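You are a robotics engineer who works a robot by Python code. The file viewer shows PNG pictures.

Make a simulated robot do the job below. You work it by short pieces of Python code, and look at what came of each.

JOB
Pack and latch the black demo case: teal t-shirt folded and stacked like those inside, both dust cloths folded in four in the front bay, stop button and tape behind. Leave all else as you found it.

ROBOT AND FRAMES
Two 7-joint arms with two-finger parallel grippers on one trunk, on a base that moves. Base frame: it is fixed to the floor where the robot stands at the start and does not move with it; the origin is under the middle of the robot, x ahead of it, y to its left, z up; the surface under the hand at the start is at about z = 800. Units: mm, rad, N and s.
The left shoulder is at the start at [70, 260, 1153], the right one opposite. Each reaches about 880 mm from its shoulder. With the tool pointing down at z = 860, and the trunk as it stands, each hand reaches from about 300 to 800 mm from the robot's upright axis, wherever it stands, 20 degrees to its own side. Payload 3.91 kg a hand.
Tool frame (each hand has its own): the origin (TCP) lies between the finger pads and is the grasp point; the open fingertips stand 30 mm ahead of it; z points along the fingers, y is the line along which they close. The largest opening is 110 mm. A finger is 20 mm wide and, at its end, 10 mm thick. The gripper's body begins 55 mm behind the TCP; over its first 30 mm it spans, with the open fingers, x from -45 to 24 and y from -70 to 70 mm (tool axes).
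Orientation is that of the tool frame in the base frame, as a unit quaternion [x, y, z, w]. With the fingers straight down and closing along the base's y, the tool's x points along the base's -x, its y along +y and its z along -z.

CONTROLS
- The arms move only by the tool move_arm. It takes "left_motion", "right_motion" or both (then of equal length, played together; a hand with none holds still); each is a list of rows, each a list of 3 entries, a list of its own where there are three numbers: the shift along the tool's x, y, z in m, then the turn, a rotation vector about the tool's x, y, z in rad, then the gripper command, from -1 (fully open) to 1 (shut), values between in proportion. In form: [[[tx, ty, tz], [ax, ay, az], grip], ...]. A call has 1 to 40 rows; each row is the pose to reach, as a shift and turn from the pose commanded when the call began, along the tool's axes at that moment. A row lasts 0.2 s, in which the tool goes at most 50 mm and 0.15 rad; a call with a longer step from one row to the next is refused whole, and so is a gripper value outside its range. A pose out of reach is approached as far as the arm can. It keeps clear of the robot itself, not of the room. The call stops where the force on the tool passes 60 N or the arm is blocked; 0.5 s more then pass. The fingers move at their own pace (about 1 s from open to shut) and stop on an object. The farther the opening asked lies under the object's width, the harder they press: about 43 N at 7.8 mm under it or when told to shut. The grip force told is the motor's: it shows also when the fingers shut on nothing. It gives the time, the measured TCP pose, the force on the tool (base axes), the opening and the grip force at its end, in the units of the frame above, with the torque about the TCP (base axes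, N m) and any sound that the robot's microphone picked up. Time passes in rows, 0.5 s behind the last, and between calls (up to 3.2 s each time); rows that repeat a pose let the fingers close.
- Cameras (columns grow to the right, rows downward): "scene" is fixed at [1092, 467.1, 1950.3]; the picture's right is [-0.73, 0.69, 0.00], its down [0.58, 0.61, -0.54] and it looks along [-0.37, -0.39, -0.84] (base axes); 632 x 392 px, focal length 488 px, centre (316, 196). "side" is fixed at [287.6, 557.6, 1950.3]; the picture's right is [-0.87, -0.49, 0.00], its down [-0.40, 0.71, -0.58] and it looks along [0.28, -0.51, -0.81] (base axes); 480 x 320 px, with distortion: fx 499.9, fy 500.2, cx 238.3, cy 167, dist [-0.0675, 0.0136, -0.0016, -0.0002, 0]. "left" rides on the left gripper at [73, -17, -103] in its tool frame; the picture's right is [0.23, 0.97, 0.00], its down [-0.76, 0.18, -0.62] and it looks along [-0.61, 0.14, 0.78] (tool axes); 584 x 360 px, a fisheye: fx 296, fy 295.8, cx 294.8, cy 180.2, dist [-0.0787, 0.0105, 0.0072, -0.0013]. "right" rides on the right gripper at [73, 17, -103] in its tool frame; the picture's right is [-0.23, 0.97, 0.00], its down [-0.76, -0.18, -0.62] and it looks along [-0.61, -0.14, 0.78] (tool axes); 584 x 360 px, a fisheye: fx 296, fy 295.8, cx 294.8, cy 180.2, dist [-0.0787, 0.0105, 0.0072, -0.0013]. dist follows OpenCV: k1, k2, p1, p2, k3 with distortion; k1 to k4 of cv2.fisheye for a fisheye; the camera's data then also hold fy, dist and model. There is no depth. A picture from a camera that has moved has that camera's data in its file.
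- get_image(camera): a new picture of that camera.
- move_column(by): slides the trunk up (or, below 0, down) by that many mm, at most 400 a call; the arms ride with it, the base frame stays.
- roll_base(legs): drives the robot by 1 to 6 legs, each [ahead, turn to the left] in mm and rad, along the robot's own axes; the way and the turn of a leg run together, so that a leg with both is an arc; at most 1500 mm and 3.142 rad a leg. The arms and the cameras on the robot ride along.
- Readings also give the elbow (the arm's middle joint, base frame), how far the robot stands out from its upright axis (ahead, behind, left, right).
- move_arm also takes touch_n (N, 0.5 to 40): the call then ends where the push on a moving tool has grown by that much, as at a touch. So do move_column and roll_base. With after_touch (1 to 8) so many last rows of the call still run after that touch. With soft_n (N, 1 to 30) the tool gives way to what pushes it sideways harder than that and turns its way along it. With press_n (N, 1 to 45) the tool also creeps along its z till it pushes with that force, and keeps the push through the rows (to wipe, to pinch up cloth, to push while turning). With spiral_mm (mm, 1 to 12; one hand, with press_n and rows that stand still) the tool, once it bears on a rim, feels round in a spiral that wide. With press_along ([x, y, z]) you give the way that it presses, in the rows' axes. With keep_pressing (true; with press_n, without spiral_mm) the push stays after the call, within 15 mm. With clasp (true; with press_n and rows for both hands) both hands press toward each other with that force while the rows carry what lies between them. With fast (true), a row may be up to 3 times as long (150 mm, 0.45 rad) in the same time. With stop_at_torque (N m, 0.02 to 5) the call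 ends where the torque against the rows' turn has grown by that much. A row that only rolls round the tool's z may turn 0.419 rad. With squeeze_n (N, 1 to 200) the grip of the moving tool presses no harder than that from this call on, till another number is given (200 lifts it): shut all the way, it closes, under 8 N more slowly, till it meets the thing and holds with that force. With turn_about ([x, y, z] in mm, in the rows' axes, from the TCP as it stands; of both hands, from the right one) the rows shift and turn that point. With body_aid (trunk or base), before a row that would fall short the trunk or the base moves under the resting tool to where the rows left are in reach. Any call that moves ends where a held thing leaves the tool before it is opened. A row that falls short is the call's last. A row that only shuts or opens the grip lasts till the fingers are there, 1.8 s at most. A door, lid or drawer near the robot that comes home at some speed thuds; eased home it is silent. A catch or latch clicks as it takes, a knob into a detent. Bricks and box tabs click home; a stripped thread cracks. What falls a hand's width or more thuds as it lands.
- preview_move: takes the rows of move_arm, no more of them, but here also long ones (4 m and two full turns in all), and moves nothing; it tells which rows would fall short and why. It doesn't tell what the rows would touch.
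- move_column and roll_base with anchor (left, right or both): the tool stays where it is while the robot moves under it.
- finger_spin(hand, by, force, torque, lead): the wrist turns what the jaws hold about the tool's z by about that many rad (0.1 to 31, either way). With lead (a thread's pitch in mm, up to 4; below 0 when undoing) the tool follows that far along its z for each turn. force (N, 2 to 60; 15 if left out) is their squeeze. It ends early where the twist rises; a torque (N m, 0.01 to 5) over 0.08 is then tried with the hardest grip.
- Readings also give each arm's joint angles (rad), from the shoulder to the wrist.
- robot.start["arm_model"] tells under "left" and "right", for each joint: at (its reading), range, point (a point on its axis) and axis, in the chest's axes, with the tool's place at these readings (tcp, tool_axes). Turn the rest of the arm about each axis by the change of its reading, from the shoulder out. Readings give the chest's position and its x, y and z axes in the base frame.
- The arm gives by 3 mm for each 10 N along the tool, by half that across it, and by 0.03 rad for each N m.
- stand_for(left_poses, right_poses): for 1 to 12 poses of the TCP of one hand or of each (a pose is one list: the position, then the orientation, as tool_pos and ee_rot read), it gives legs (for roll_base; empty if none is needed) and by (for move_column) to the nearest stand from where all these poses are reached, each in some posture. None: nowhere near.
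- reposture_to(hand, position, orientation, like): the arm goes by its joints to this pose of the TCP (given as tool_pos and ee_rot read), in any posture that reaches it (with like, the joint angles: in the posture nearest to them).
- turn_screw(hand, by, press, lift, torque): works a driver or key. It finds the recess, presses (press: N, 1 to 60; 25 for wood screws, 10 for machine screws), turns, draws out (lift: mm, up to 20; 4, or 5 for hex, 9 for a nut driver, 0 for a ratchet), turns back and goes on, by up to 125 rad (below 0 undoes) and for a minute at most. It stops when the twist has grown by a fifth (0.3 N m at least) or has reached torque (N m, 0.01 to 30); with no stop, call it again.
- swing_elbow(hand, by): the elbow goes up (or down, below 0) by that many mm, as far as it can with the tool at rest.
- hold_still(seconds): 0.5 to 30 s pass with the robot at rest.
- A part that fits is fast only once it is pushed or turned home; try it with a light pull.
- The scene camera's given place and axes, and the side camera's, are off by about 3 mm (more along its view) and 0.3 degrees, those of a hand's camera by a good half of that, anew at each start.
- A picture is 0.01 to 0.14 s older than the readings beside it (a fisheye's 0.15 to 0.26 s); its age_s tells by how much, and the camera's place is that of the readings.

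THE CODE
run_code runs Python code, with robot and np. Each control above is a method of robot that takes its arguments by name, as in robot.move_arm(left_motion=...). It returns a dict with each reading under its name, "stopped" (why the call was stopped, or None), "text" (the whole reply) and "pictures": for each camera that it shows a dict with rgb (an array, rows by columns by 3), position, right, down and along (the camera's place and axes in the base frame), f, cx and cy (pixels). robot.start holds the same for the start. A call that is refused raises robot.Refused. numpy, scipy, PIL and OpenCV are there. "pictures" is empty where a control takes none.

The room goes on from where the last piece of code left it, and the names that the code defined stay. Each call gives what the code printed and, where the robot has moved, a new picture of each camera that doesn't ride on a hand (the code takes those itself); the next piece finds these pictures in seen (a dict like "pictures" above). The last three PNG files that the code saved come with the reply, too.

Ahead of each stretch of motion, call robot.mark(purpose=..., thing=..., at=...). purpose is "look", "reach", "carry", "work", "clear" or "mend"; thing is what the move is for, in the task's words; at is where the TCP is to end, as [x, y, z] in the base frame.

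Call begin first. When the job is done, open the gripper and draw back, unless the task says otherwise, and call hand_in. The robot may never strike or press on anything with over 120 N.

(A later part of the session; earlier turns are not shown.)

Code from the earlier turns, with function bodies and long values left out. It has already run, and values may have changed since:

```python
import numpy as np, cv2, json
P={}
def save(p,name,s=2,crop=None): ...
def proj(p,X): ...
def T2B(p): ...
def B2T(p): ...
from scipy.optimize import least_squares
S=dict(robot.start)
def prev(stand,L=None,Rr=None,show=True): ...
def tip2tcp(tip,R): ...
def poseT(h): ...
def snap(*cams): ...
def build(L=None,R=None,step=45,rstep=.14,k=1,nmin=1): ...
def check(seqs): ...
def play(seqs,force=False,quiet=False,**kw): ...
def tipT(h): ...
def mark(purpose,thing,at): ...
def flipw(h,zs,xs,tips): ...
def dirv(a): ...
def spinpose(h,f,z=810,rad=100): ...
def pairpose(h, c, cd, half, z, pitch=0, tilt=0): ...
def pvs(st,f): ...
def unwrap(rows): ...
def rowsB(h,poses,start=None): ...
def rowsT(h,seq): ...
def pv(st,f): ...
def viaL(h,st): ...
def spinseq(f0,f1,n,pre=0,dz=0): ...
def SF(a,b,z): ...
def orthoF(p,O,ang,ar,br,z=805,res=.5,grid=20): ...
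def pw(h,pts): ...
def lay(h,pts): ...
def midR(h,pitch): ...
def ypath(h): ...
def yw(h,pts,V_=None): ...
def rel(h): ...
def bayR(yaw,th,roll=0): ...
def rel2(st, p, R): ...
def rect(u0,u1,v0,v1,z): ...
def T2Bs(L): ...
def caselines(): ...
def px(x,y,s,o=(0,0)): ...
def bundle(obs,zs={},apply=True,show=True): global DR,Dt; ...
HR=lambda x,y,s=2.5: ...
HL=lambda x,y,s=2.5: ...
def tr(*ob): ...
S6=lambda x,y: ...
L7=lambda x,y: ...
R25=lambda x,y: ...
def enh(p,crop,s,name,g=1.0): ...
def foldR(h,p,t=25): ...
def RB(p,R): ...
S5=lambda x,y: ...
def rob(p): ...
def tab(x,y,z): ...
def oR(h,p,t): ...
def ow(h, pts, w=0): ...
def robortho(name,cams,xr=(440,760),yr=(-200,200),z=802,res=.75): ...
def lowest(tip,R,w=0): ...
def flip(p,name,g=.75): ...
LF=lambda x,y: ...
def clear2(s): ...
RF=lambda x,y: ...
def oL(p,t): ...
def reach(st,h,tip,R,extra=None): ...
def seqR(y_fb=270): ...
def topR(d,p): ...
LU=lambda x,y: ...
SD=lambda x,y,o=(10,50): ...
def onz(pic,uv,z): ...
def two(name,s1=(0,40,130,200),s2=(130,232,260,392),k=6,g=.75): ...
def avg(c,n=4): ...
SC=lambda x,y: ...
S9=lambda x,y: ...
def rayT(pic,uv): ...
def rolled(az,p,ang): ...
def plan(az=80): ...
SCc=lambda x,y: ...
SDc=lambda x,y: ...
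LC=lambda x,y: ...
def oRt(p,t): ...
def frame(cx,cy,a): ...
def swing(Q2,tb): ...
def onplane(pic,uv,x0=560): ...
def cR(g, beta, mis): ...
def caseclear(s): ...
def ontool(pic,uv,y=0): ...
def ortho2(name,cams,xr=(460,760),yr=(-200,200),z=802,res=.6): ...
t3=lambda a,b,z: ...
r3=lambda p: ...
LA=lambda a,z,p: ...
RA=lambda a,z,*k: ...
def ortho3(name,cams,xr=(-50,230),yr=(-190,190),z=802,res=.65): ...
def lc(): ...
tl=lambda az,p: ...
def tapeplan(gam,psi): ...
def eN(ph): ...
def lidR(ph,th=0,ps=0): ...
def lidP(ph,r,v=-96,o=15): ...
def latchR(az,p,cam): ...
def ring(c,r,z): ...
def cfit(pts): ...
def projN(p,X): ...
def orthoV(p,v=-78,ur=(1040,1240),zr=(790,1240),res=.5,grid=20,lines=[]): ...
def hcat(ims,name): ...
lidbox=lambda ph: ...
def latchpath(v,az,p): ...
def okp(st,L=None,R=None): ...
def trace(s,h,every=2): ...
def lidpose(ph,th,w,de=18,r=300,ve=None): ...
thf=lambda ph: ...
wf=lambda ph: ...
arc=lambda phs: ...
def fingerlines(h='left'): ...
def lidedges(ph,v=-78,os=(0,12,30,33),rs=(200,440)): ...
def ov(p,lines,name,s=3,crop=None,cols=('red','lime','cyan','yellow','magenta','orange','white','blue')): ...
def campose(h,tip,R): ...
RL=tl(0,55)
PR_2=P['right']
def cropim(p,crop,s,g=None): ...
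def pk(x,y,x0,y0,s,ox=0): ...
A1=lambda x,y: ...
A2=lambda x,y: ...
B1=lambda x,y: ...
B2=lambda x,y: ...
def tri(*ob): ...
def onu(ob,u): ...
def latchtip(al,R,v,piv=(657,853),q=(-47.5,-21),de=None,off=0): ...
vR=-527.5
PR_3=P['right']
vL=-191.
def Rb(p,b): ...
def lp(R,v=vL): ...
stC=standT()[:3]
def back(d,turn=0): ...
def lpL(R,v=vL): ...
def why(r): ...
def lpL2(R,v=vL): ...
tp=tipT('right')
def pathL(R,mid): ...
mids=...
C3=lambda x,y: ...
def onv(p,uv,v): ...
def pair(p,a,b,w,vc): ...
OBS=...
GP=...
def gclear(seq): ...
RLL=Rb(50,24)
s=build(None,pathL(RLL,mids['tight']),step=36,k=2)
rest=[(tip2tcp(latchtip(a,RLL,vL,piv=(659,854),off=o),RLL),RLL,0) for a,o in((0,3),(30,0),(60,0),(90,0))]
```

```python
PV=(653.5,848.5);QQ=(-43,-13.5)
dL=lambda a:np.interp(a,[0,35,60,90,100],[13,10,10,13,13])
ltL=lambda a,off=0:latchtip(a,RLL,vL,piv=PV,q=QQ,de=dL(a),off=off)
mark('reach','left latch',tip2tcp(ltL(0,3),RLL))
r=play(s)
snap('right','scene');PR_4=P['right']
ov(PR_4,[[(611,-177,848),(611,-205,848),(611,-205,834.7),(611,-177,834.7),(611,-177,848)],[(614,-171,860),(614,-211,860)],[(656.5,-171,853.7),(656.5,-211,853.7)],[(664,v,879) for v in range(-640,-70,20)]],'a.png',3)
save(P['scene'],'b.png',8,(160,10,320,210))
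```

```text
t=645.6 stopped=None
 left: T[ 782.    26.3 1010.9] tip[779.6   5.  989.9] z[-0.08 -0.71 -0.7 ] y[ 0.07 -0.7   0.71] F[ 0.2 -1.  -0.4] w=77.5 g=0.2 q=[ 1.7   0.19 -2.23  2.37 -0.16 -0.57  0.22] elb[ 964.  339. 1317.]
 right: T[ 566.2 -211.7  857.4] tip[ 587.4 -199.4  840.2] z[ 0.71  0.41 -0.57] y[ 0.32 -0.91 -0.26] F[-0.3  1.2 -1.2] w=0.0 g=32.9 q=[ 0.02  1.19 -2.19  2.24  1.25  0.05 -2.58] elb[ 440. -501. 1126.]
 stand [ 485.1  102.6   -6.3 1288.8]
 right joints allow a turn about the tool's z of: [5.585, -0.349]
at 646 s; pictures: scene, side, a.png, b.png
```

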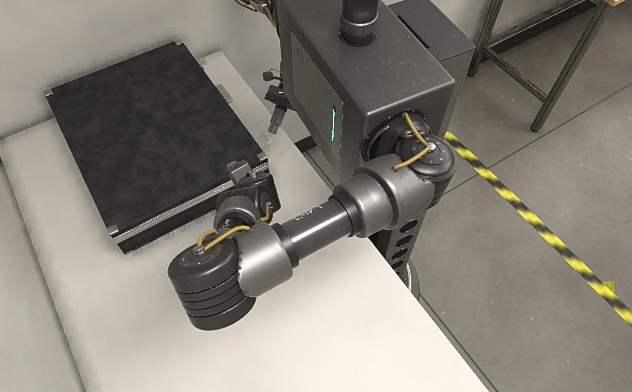

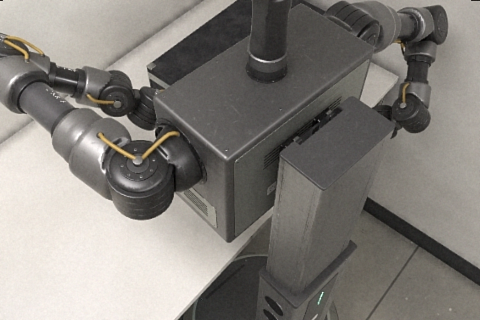

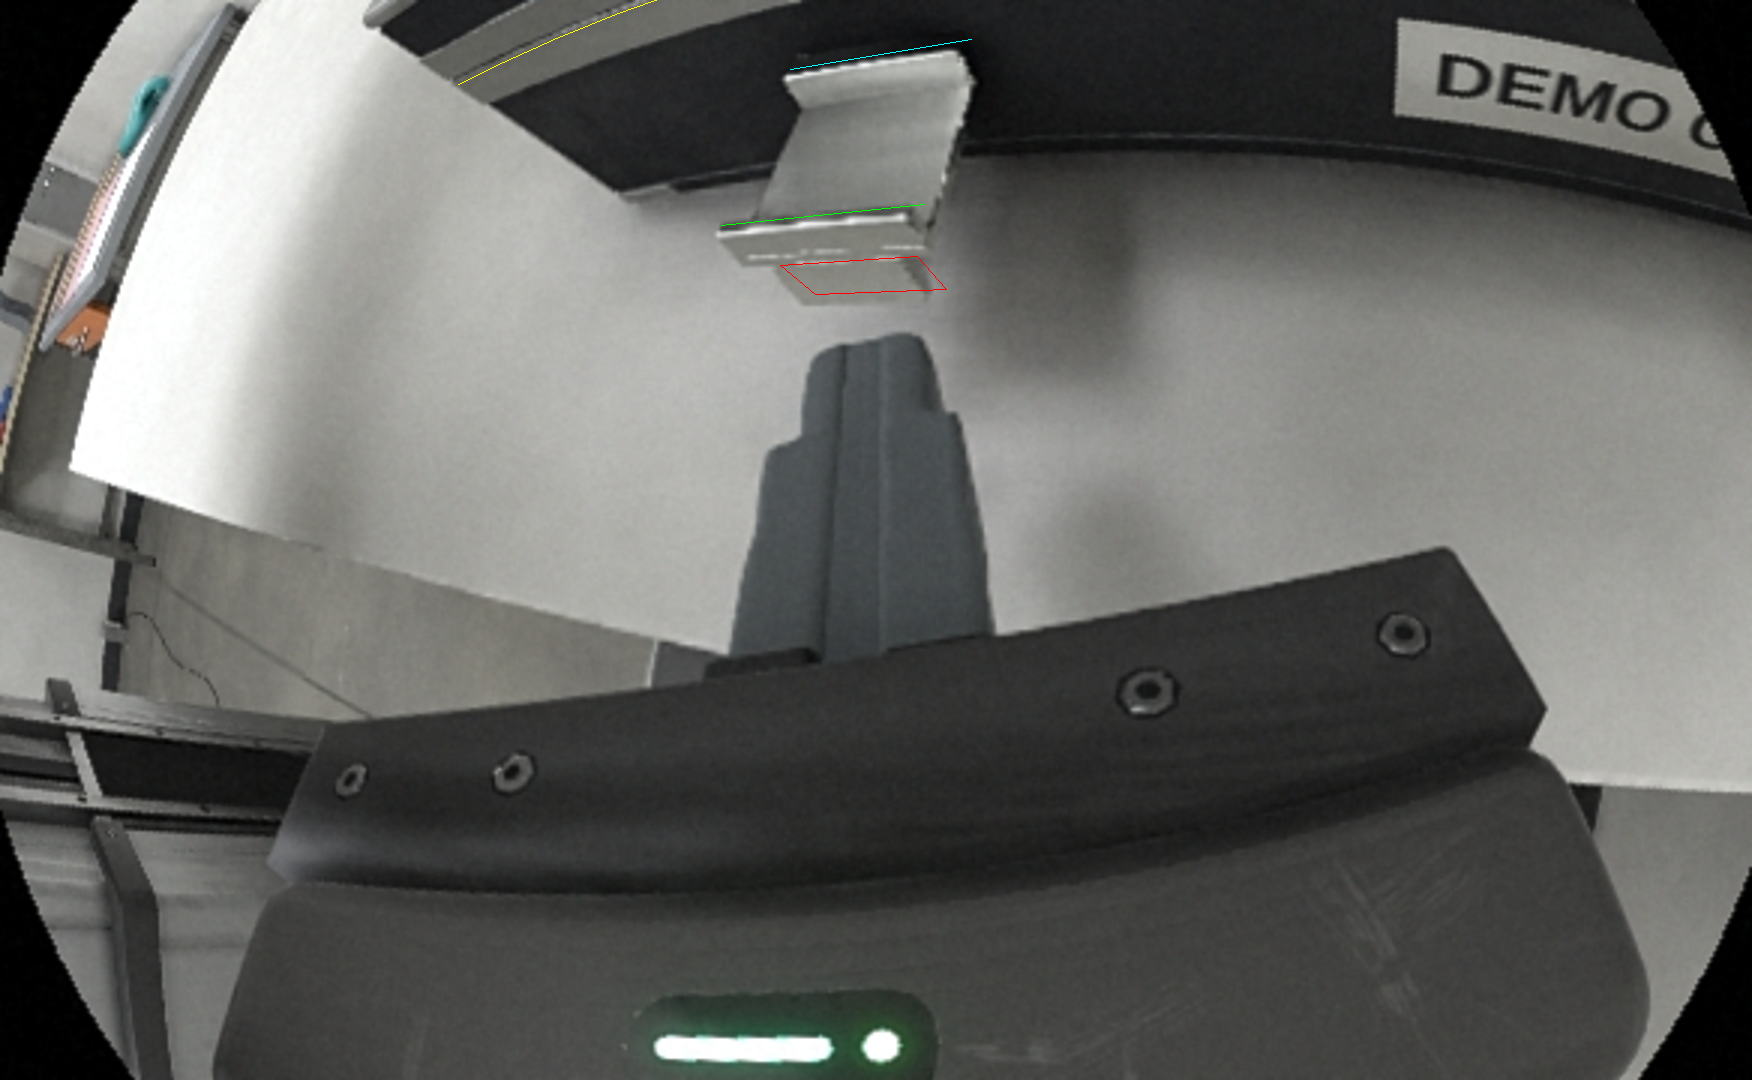

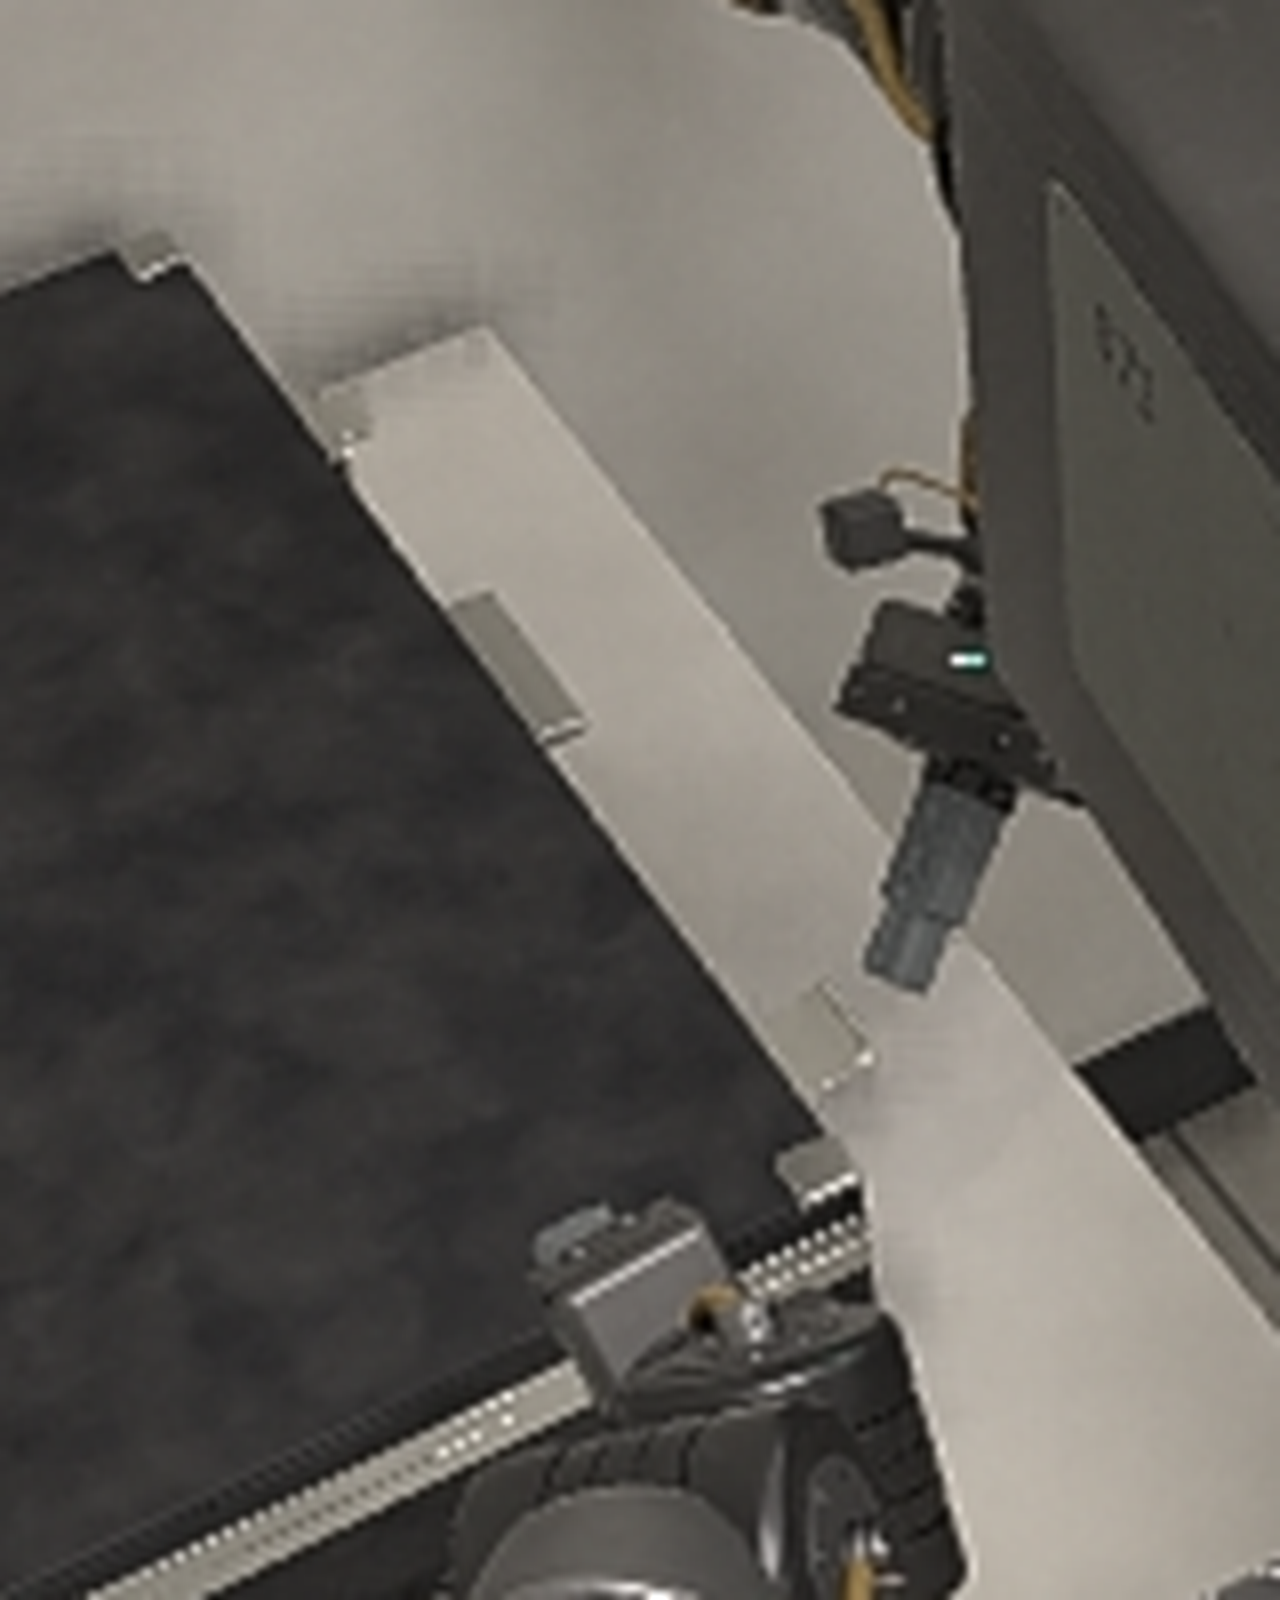

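```python
D4=lambda x,y:pk(x,y,0,0,3)
for w in(39,40):
    print(w,'hook',pair(PR_4,D4(718,236),D4(912,215),w,vL),'tab',pair(PR_4,D4(802,303),D4(928,300),w*.7,vL),'flange',pair(PR_4,D4(785,78),D4(958,53),w,vL))
print(tri(B2(1218,925),(PR_4,D4(932,300))),tri(B2(1098,992),(PR_4,D4(802,303))),tri(B2(1003,775),(PR_4,D4(912,215))))
PV=(652.5,847.5);vL=-190.
sIn=build(None,[((590,vL-6,824),RLL,0),((597,vL-2,817.5),RLL,0),(ltL(0,3),RLL,0)],step=11,k=1)
sUp={'right':[(tip2tcp(ltL(a),RLL),RLL,0) for a in np.arange(0,101,5)]}
print([ltL(a).round(1) for a in(0,30,60,90,100)],ltL(0,3))
print(why(robot.preview_move(right_motion=rowsT('right',sIn['right']+sUp['right']))),gclear(sIn['right']),gclear(sUp['right']))
```

```text
39 hook (array([ 613. ,  858.4, -188.8]), array([-0. , -0.2,  0. ,  0.2])) tab (array([ 609.2,  834.3, -187.7]), array([ 0. ,  0.3, -0. , -0.3])) flange (array([ 656.3,  850.8, -187.6]), array([ 0.1,  0.6, -0.1, -0.6]))
40 hook (array([ 614.7,  855.6, -186.7]), array([-0. , -0.2,  0. ,  0.2])) tab (array([ 610.8,  830.9, -185.6]), array([ 0. ,  0.3, -0. , -0.3])) flange (array([ 659.1,  847.8, -185.6]), array([ 0.1,  0.6, -0.1, -0.6]))
(array([ 610.4, -201.2,  832.4]), array([ 0.4,  1.7,  0. , -0.9])) (array([ 610.2, -173.2,  833.3]), array([ 0.2,  1. ,  0. , -0.5])) (array([ 614. , -207.8,  857.6]), array([ 0.5,  1.5, -0. , -0.7]))
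[array([ 612.2, -184.7,  818.7]), array([ 609.4, -185.8,  843.5]), array([ 619.9, -185.9,  864.5]), array([ 641.7, -184.7,  875.2]), array([ 649.3, -184.7,  876.9])] [ 610.24137455 -184.71242364  816.40761813]
OK [ 40.  58. 214.   1.   6.] [  1.  37. 215.   0.   8.]
at 646 s; pictures: scene, side
```

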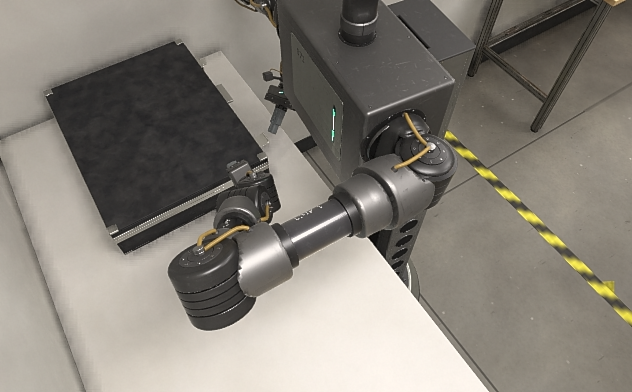

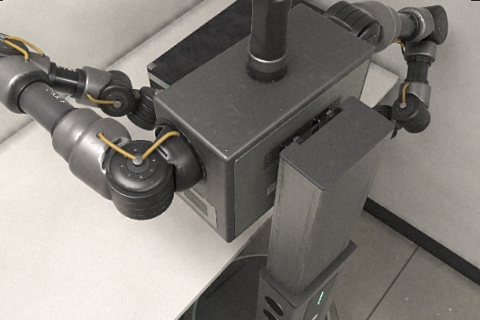

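```python
PV=(652.5,847.);vL=-189.
sIn=build(None,[((590,vL-6,824),RLL,0),((597,vL-2,817),RLL,0),(ltL(0,3),RLL,0)],step=11,k=1)
sUp={'right':[(tip2tcp(ltL(a),RLL),RLL,0) for a in np.arange(0,101,5)]}
F0=B2T(S['right_contact_force'])
r=play(sIn)
F=B2T(r['right_contact_force'])
if not r['stopped'] and np.linalg.norm(F-F0)<3:
    mark('work','left latch',sUp['right'][-3][0])
    r=play(sUp,touch_n=14)
snap('right','scene');PR_5=P['right'];save(P['right'],'a.png',2.5);save(P['scene'],'b.png',8,(160,10,320,210));save(PR_5,'c.png',9,(225,30,355,150))
```

```text
t=647.1 stopped=None
 left: T[ 782.    26.3 1010.8] tip[779.7   5.  989.8] z[-0.08 -0.71 -0.7 ] y[ 0.07 -0.7   0.71] F[ 0.2 -1.  -0.3] w=77.5 g=0.0 q=[ 1.7   0.19 -2.22  2.37 -0.16 -0.57  0.22] elb[ 964.  339. 1317.]
 right: T[ 588.8 -195.9  833.8] tip[ 609.7 -183.6  816.2] z[ 0.7   0.41 -0.59] y[ 0.32 -0.91 -0.26] F[-0.4  0.9 -1.1] w=0.0 g=32.7 q=[ 0.02  1.14 -2.08  2.2   1.17 -0.05 -2.56] elb[ 444. -492. 1107.]
 stand [ 485.1  102.5   -6.3 1288.3]
 right joints allow a turn about the tool's z of: [5.411, -0.349]
t=652.0 stopped=stopped in row 21 (right hand): the force on the tool changed by as much as was asked; the commanded pose now lies on the row's line, as far along as the tool got
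 left: T[ 782.    26.3 1010.9] tip[779.7   5.  989.9] z[-0.08 -0.71 -0.7 ] y[ 0.07 -0.7   0.71] F[ 0.3 -0.9 -0.3] w=77.5 g=0.0 q=[ 1.7   0.19 -2.22  2.37 -0.16 -0.57  0.22] elb[ 964.  339. 1317.]
 right: T[ 619.1 -196.   890.4] tip[ 639.9 -183.8  872.6] z[ 0.7   0.4  -0.59] y[ 0.31 -0.91 -0.26] F[-2.5  1.8 -3.5] w=0.0 g=32.4 q=[ 0.05  1.25 -2.04  2.44  1.11 -0.12 -2.66] elb[ 446. -511. 1143.]
 stand [ 485.   102.3   -6.3 1288.3]
 right joints allow a turn about the tool's z of: [5.585, -0.349]
 heard: click
 stopped in row 21 (right hand): the force on the tool changed by as much as was asked; the commanded pose now lies on the row's line, as far along as the tool got
at 652 s; pictures: scene, side, a.png, b.png, c.png
```

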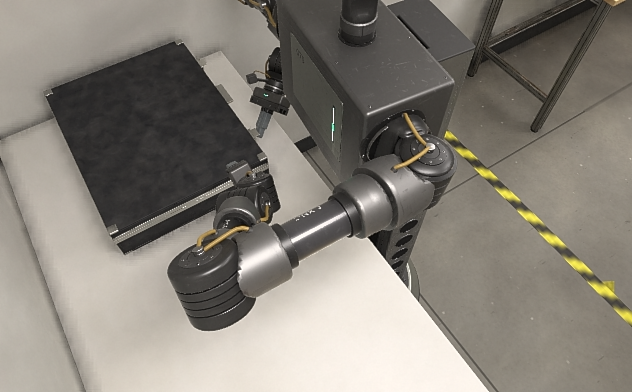

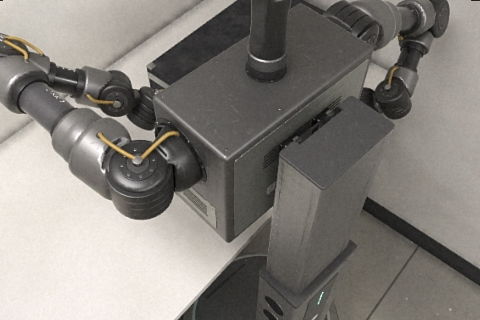

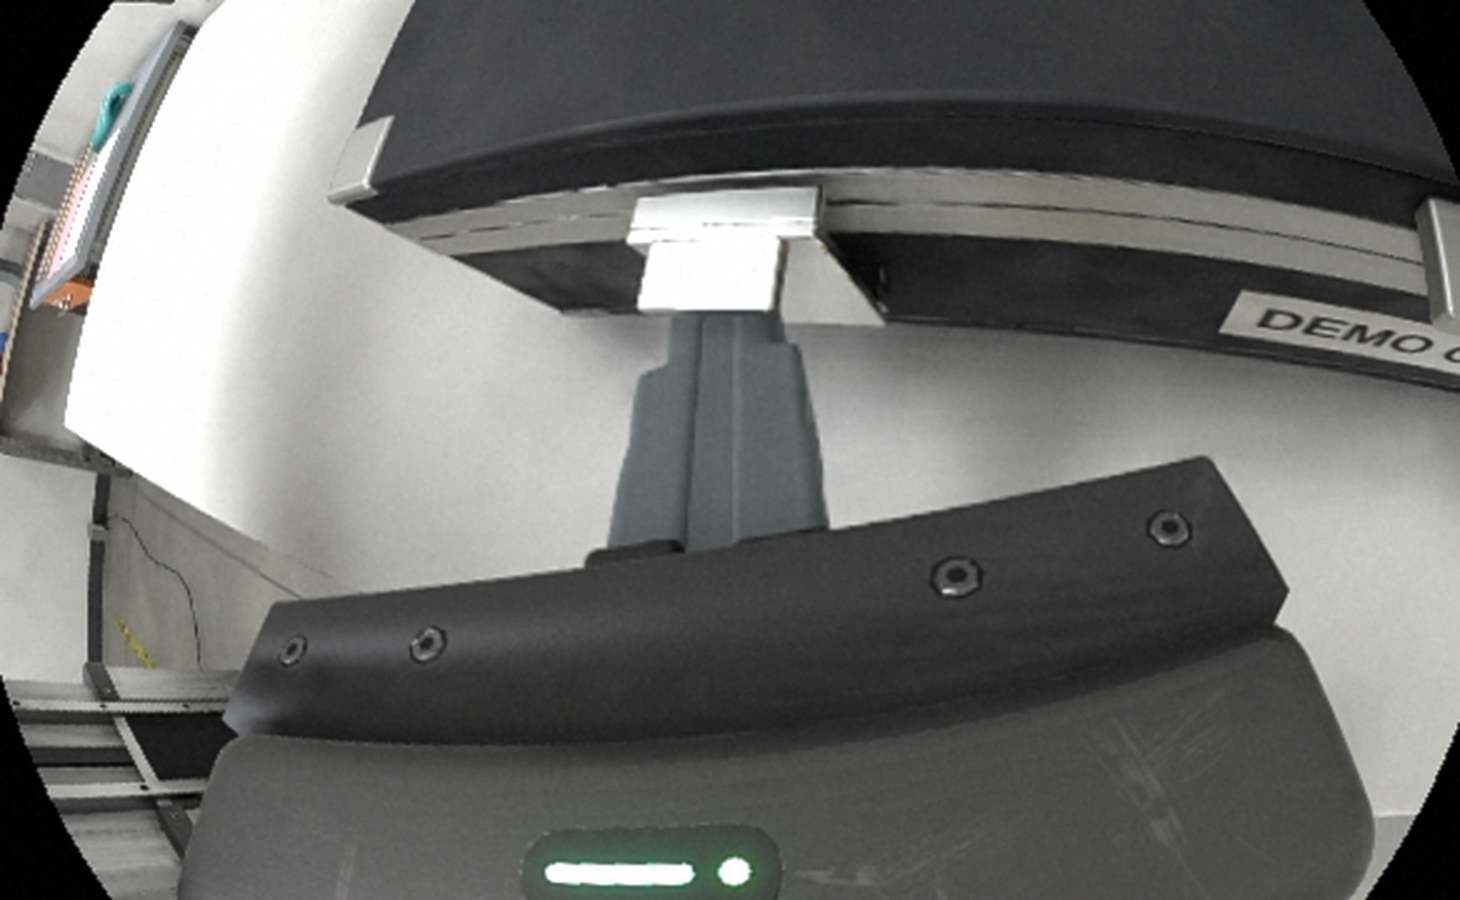

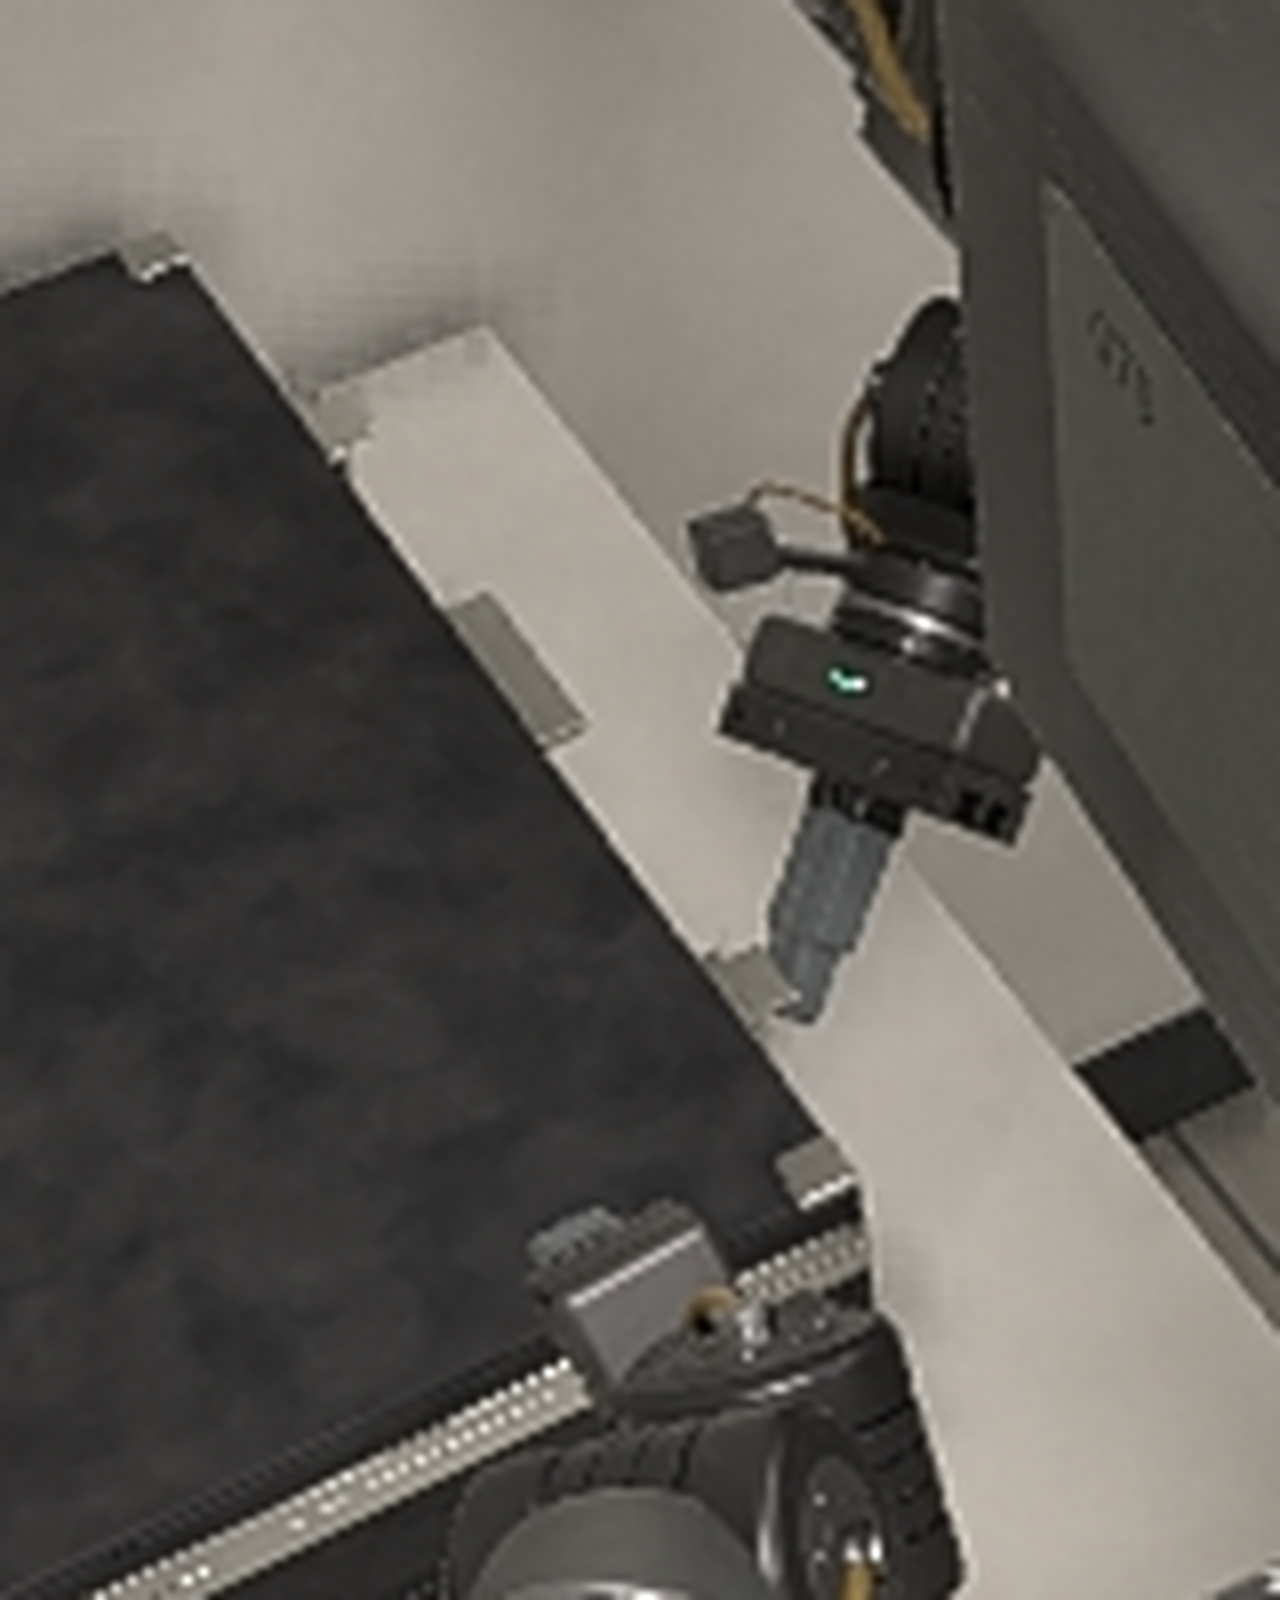

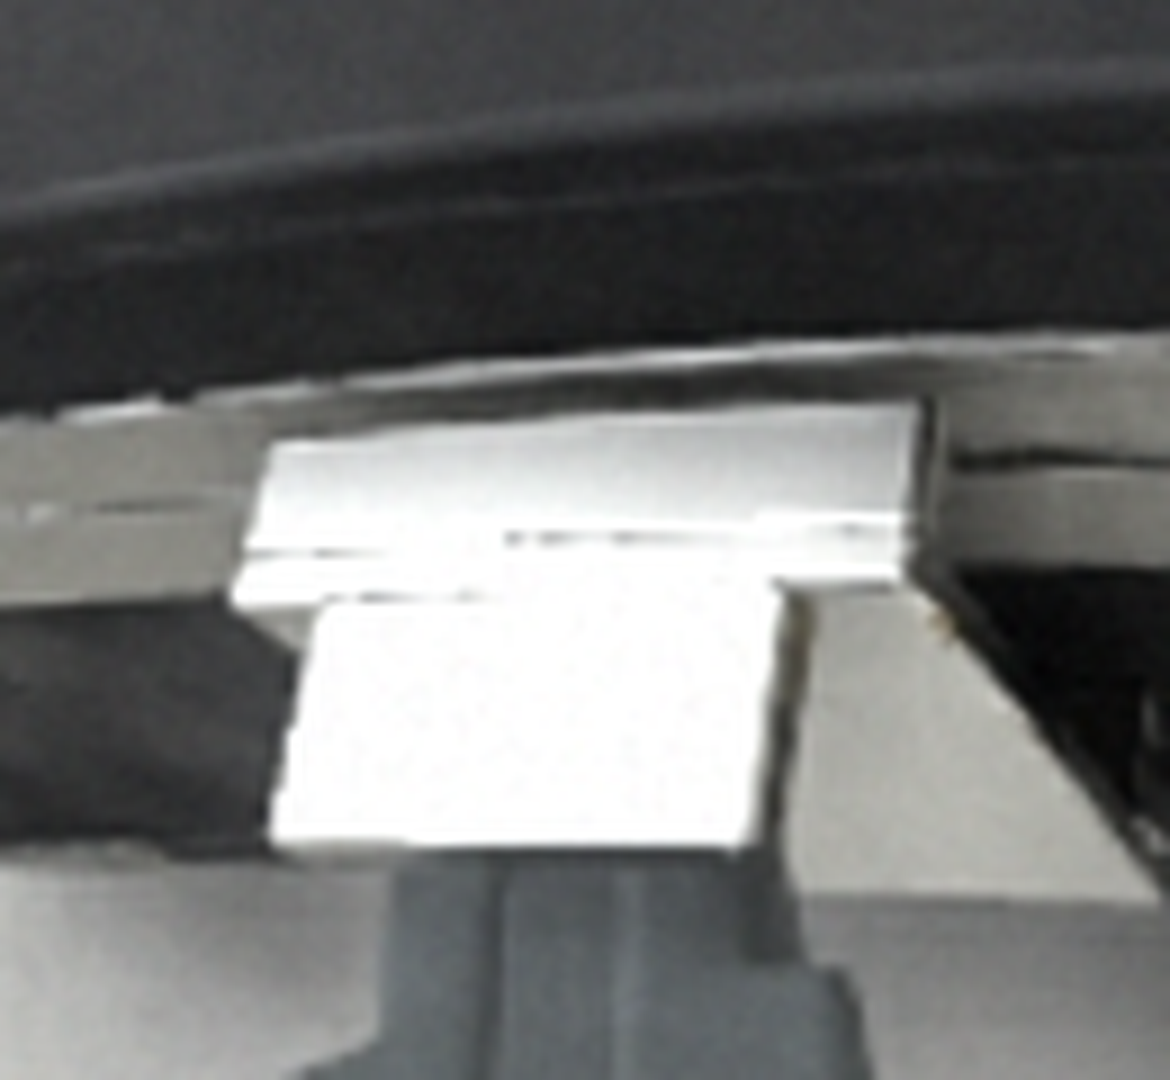

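```python
E5=lambda x,y:pk(x,y,225,30,9)
print('hook far',pair(PR_5,E5(275,445),E5(915,402),39.3,vL),'plate end',pair(PR_5,E5(232,605),E5(897,582),39.3,vL),'tab',pair(PR_5,E5(272,842),E5(748,850),27.5,vL))
tp=tipT('right');pr,Rr=poseT('right')
for end,Re in(((548,-365,930),tl(35,45)),((555,-365,935),tl(42,42))):
    s=build(None,[(tp+[-14,-4,-3],Rr,0),(tp+[-45,-25,5],Rr,0),((575,-280,900),tl(38,50),30),(end,Re,70)],step=32,k=2)
    f=campose('right',end,Re)
    print(len(s['right']),check(s)[:200],gclear(s['right'][2:]),[np.round(f(X)) for X in((645,-190,880),(645,-527,880))],[np.round(a[0]+30*a[1][:,2]) for a in s['right'][:3]])
```

```text
hook far (array([ 663.8,  890.4, -185. ]), array([ 0.1,  0.6, -0. , -0.5])) plate end (array([ 652.3,  892.6, -186.2]), array([ 0.1,  0.7, -0. , -0.6])) tab (array([ 638.1,  892.8, -186.4]), array([ 0. ,  0.6,  0. , -0.6]))
12 every row is in reach [ 57.  54. 129.  20.  68.] [array([189.,   2.]), array([531., 132.])] [array([ 631., -186.,  870.]), array([ 612., -195.,  871.]), array([ 594., -212.,  879.])]
12 every row is in reach [ 57.  54. 118.  20.  68.] [array([203., -11.]), array([527., 164.])] [array([ 631., -186.,  870.]), array([ 612., -195.,  871.]), array([ 594., -212.,  879.])]
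at 652 s; pictures: scene, side
```

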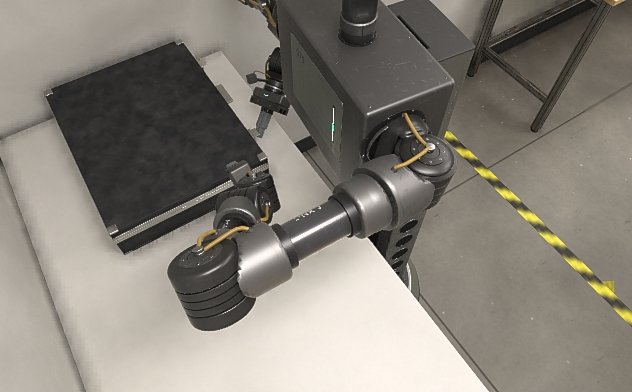

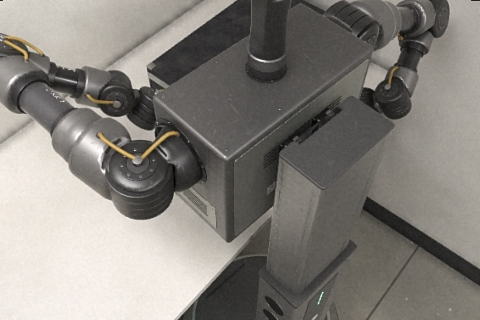

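```python
end,Re=(532,-362,945),tl(28,47)
s=build(None,[(tp+[-14,-4,-3],Rr,0),(tp+[-45,-25,5],Rr,0),((570,-280,902),tl(35,50),40),(end,Re,100)],step=32,k=2)
print(check(s)[:200],gclear(s['right'][2:]))
mark('clear','demo case',s['right'][-1][0])
r=play(s)
snap('right','scene','left');save(P['right'],'a.png',3);save(P['scene'],'b.png',3);
hcat([cropim(P['right'],(120,0,260,110),6),cropim(P['right'],(450,50,584,180),6)],'c.png')
```

```text
every row is in reach [ 57.  60. 149.  20.  68.]
t=654.8 stopped=None
 left: T[ 781.8   26.4 1010.8] tip[779.5   5.1 989.8] z[-0.08 -0.71 -0.7 ] y[ 0.07 -0.7   0.71] F[ 0.1 -0.9 -0.4] w=77.5 g=0.0 q=[ 1.69  0.19 -2.23  2.37 -0.16 -0.57  0.21] elb[ 964.  339. 1316.]
 right: T[ 511.6 -371.9  966.6] tip[ 531.1 -361.6  946.4] z[ 0.65  0.34 -0.67] y[ 0.47 -0.88  0.  ] F[-0.4  1.  -1.1] w=100.2 g=0.1 q=[-0.05  1.76 -2.21  2.22  1.16  0.4  -2.56] elb[ 433. -534. 1338.]
 stand [ 485.   102.6   -6.3 1289.1]
 right joints allow a turn about the tool's z of: [5.411, -0.349]
at 655 s; pictures: scene, side, a.png, b.png, c.png
```

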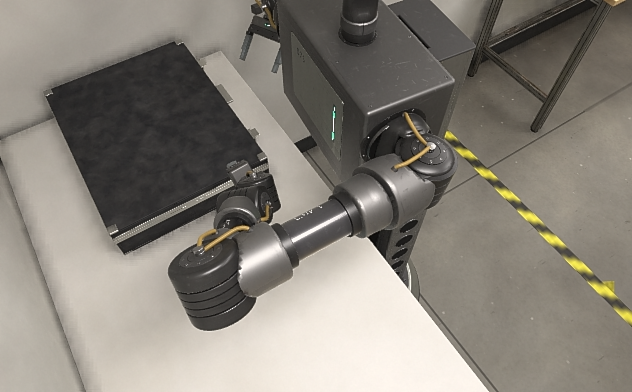

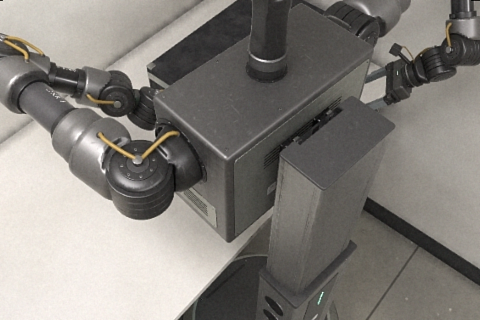

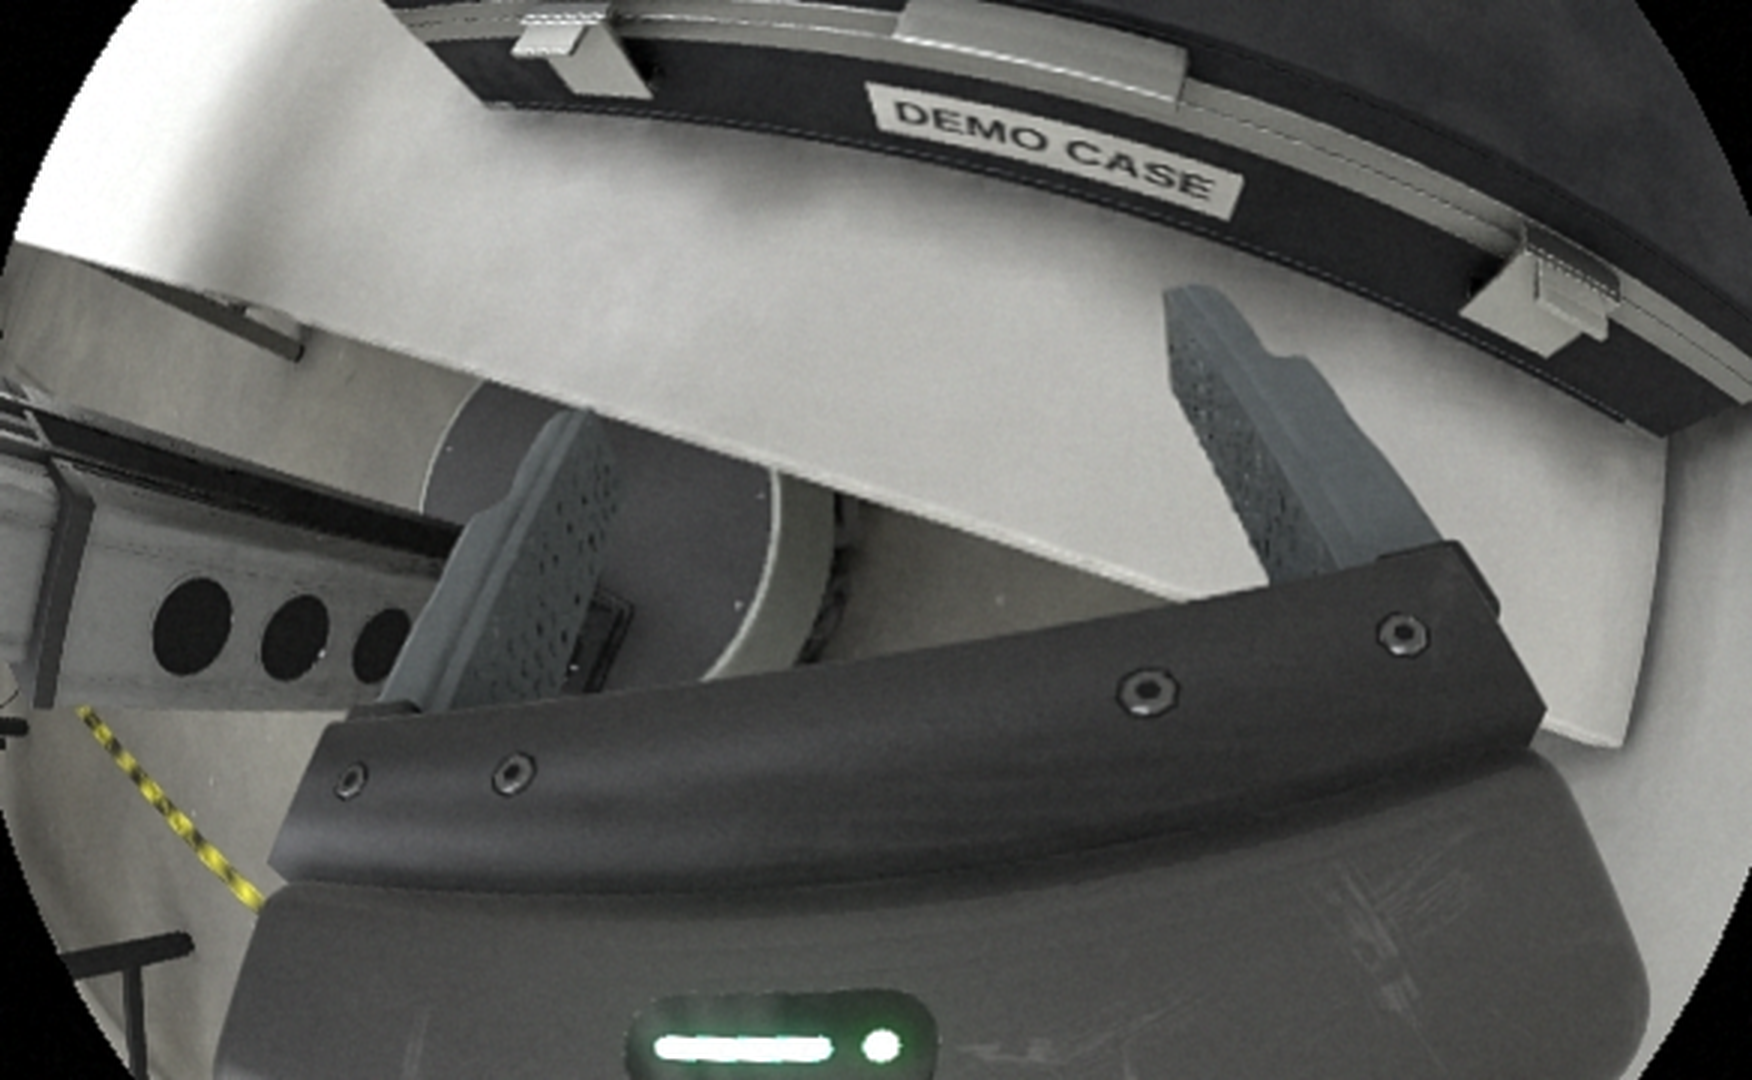

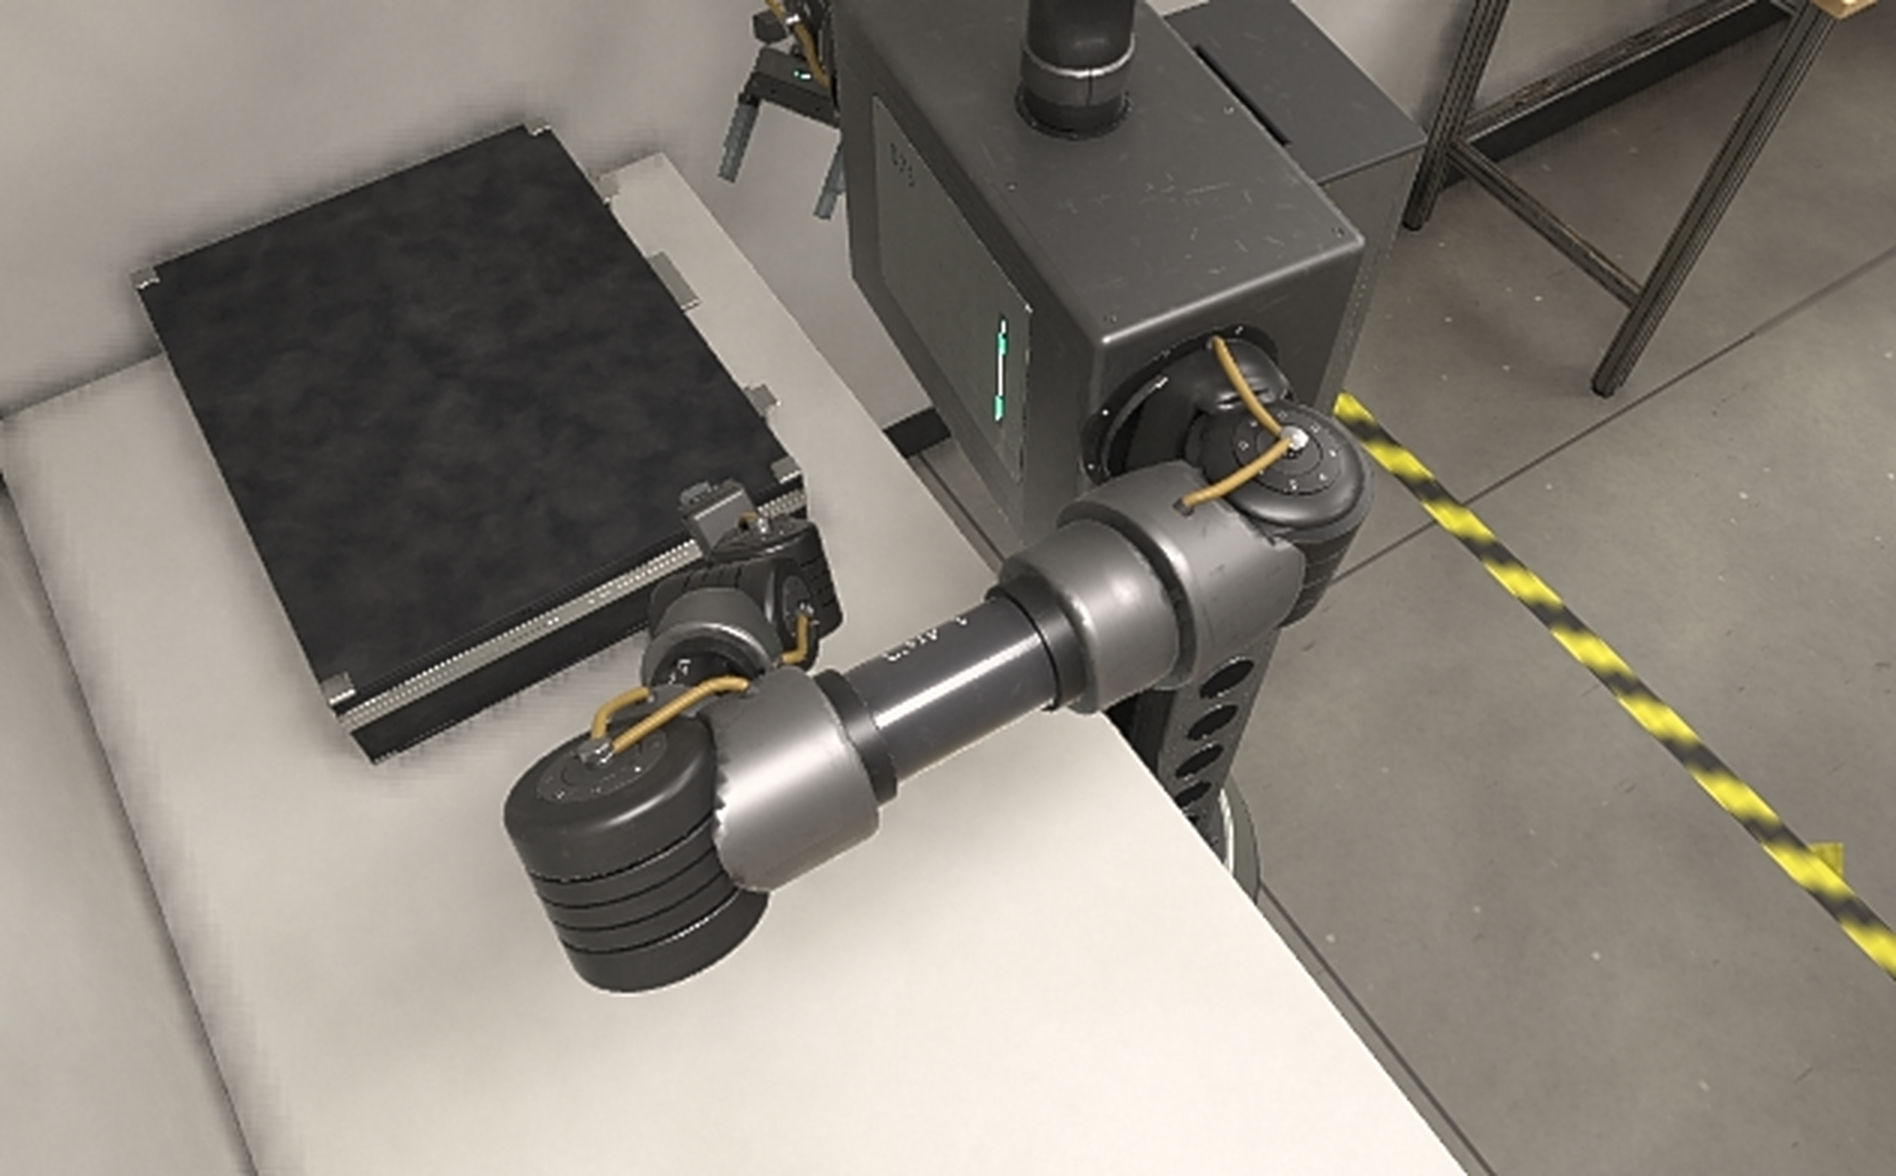

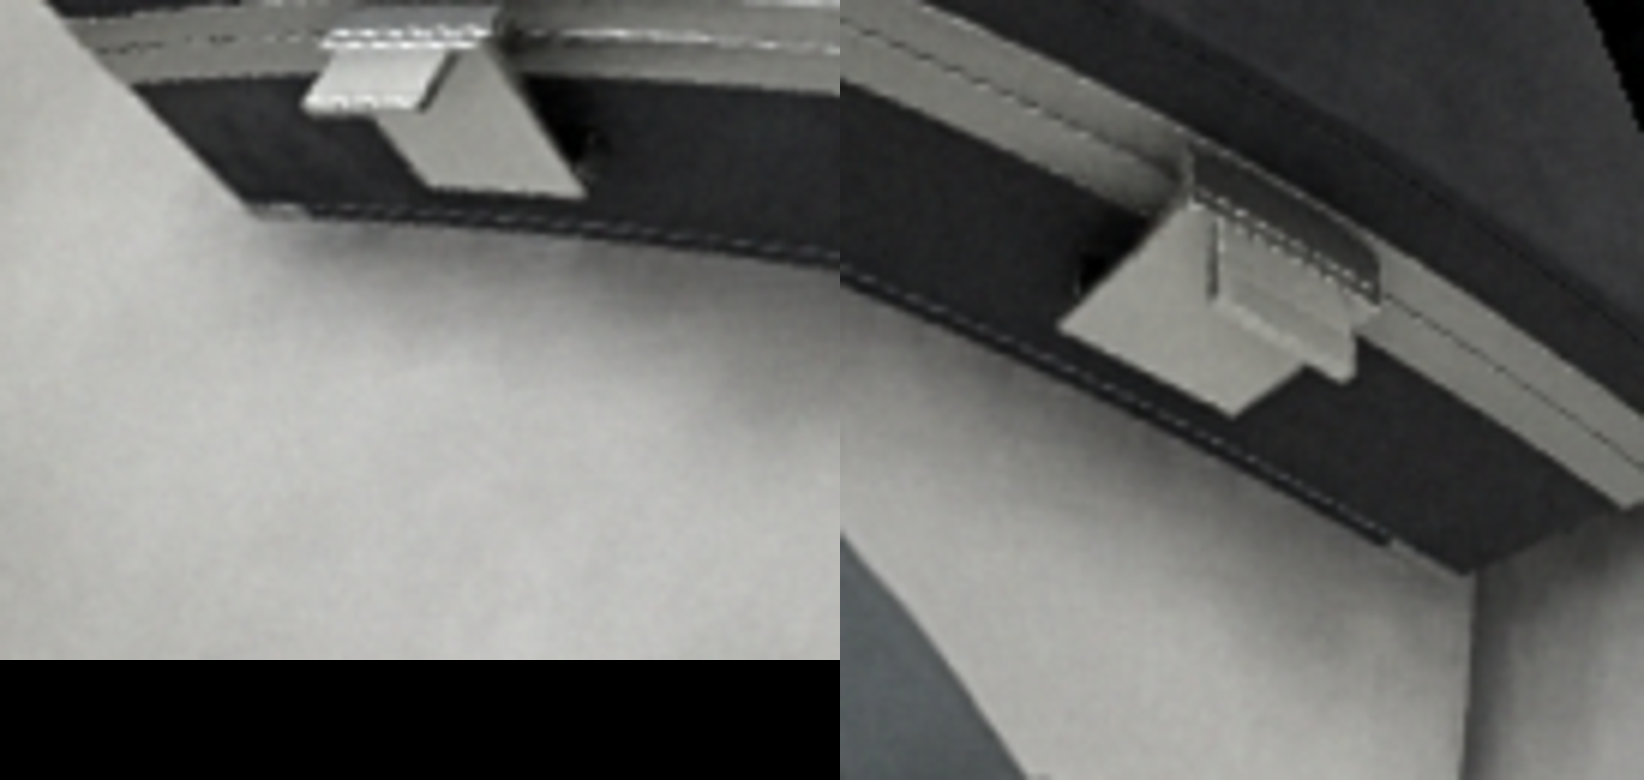

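```python
st0=robot.start['pictures']
hcat([cropim(st0['scene'],(0,0,632,392),1).resize((948,588)),cropim(P['scene'],(0,0,632,392),1).resize((948,588))],'a.png')
snap('side')
hcat([cropim(st0['side'],(0,0,480,320),2),cropim(P['side'],(0,0,480,320),2)],'b.png')
```

```text
at 655 s; pictures: a.png, b.png
```

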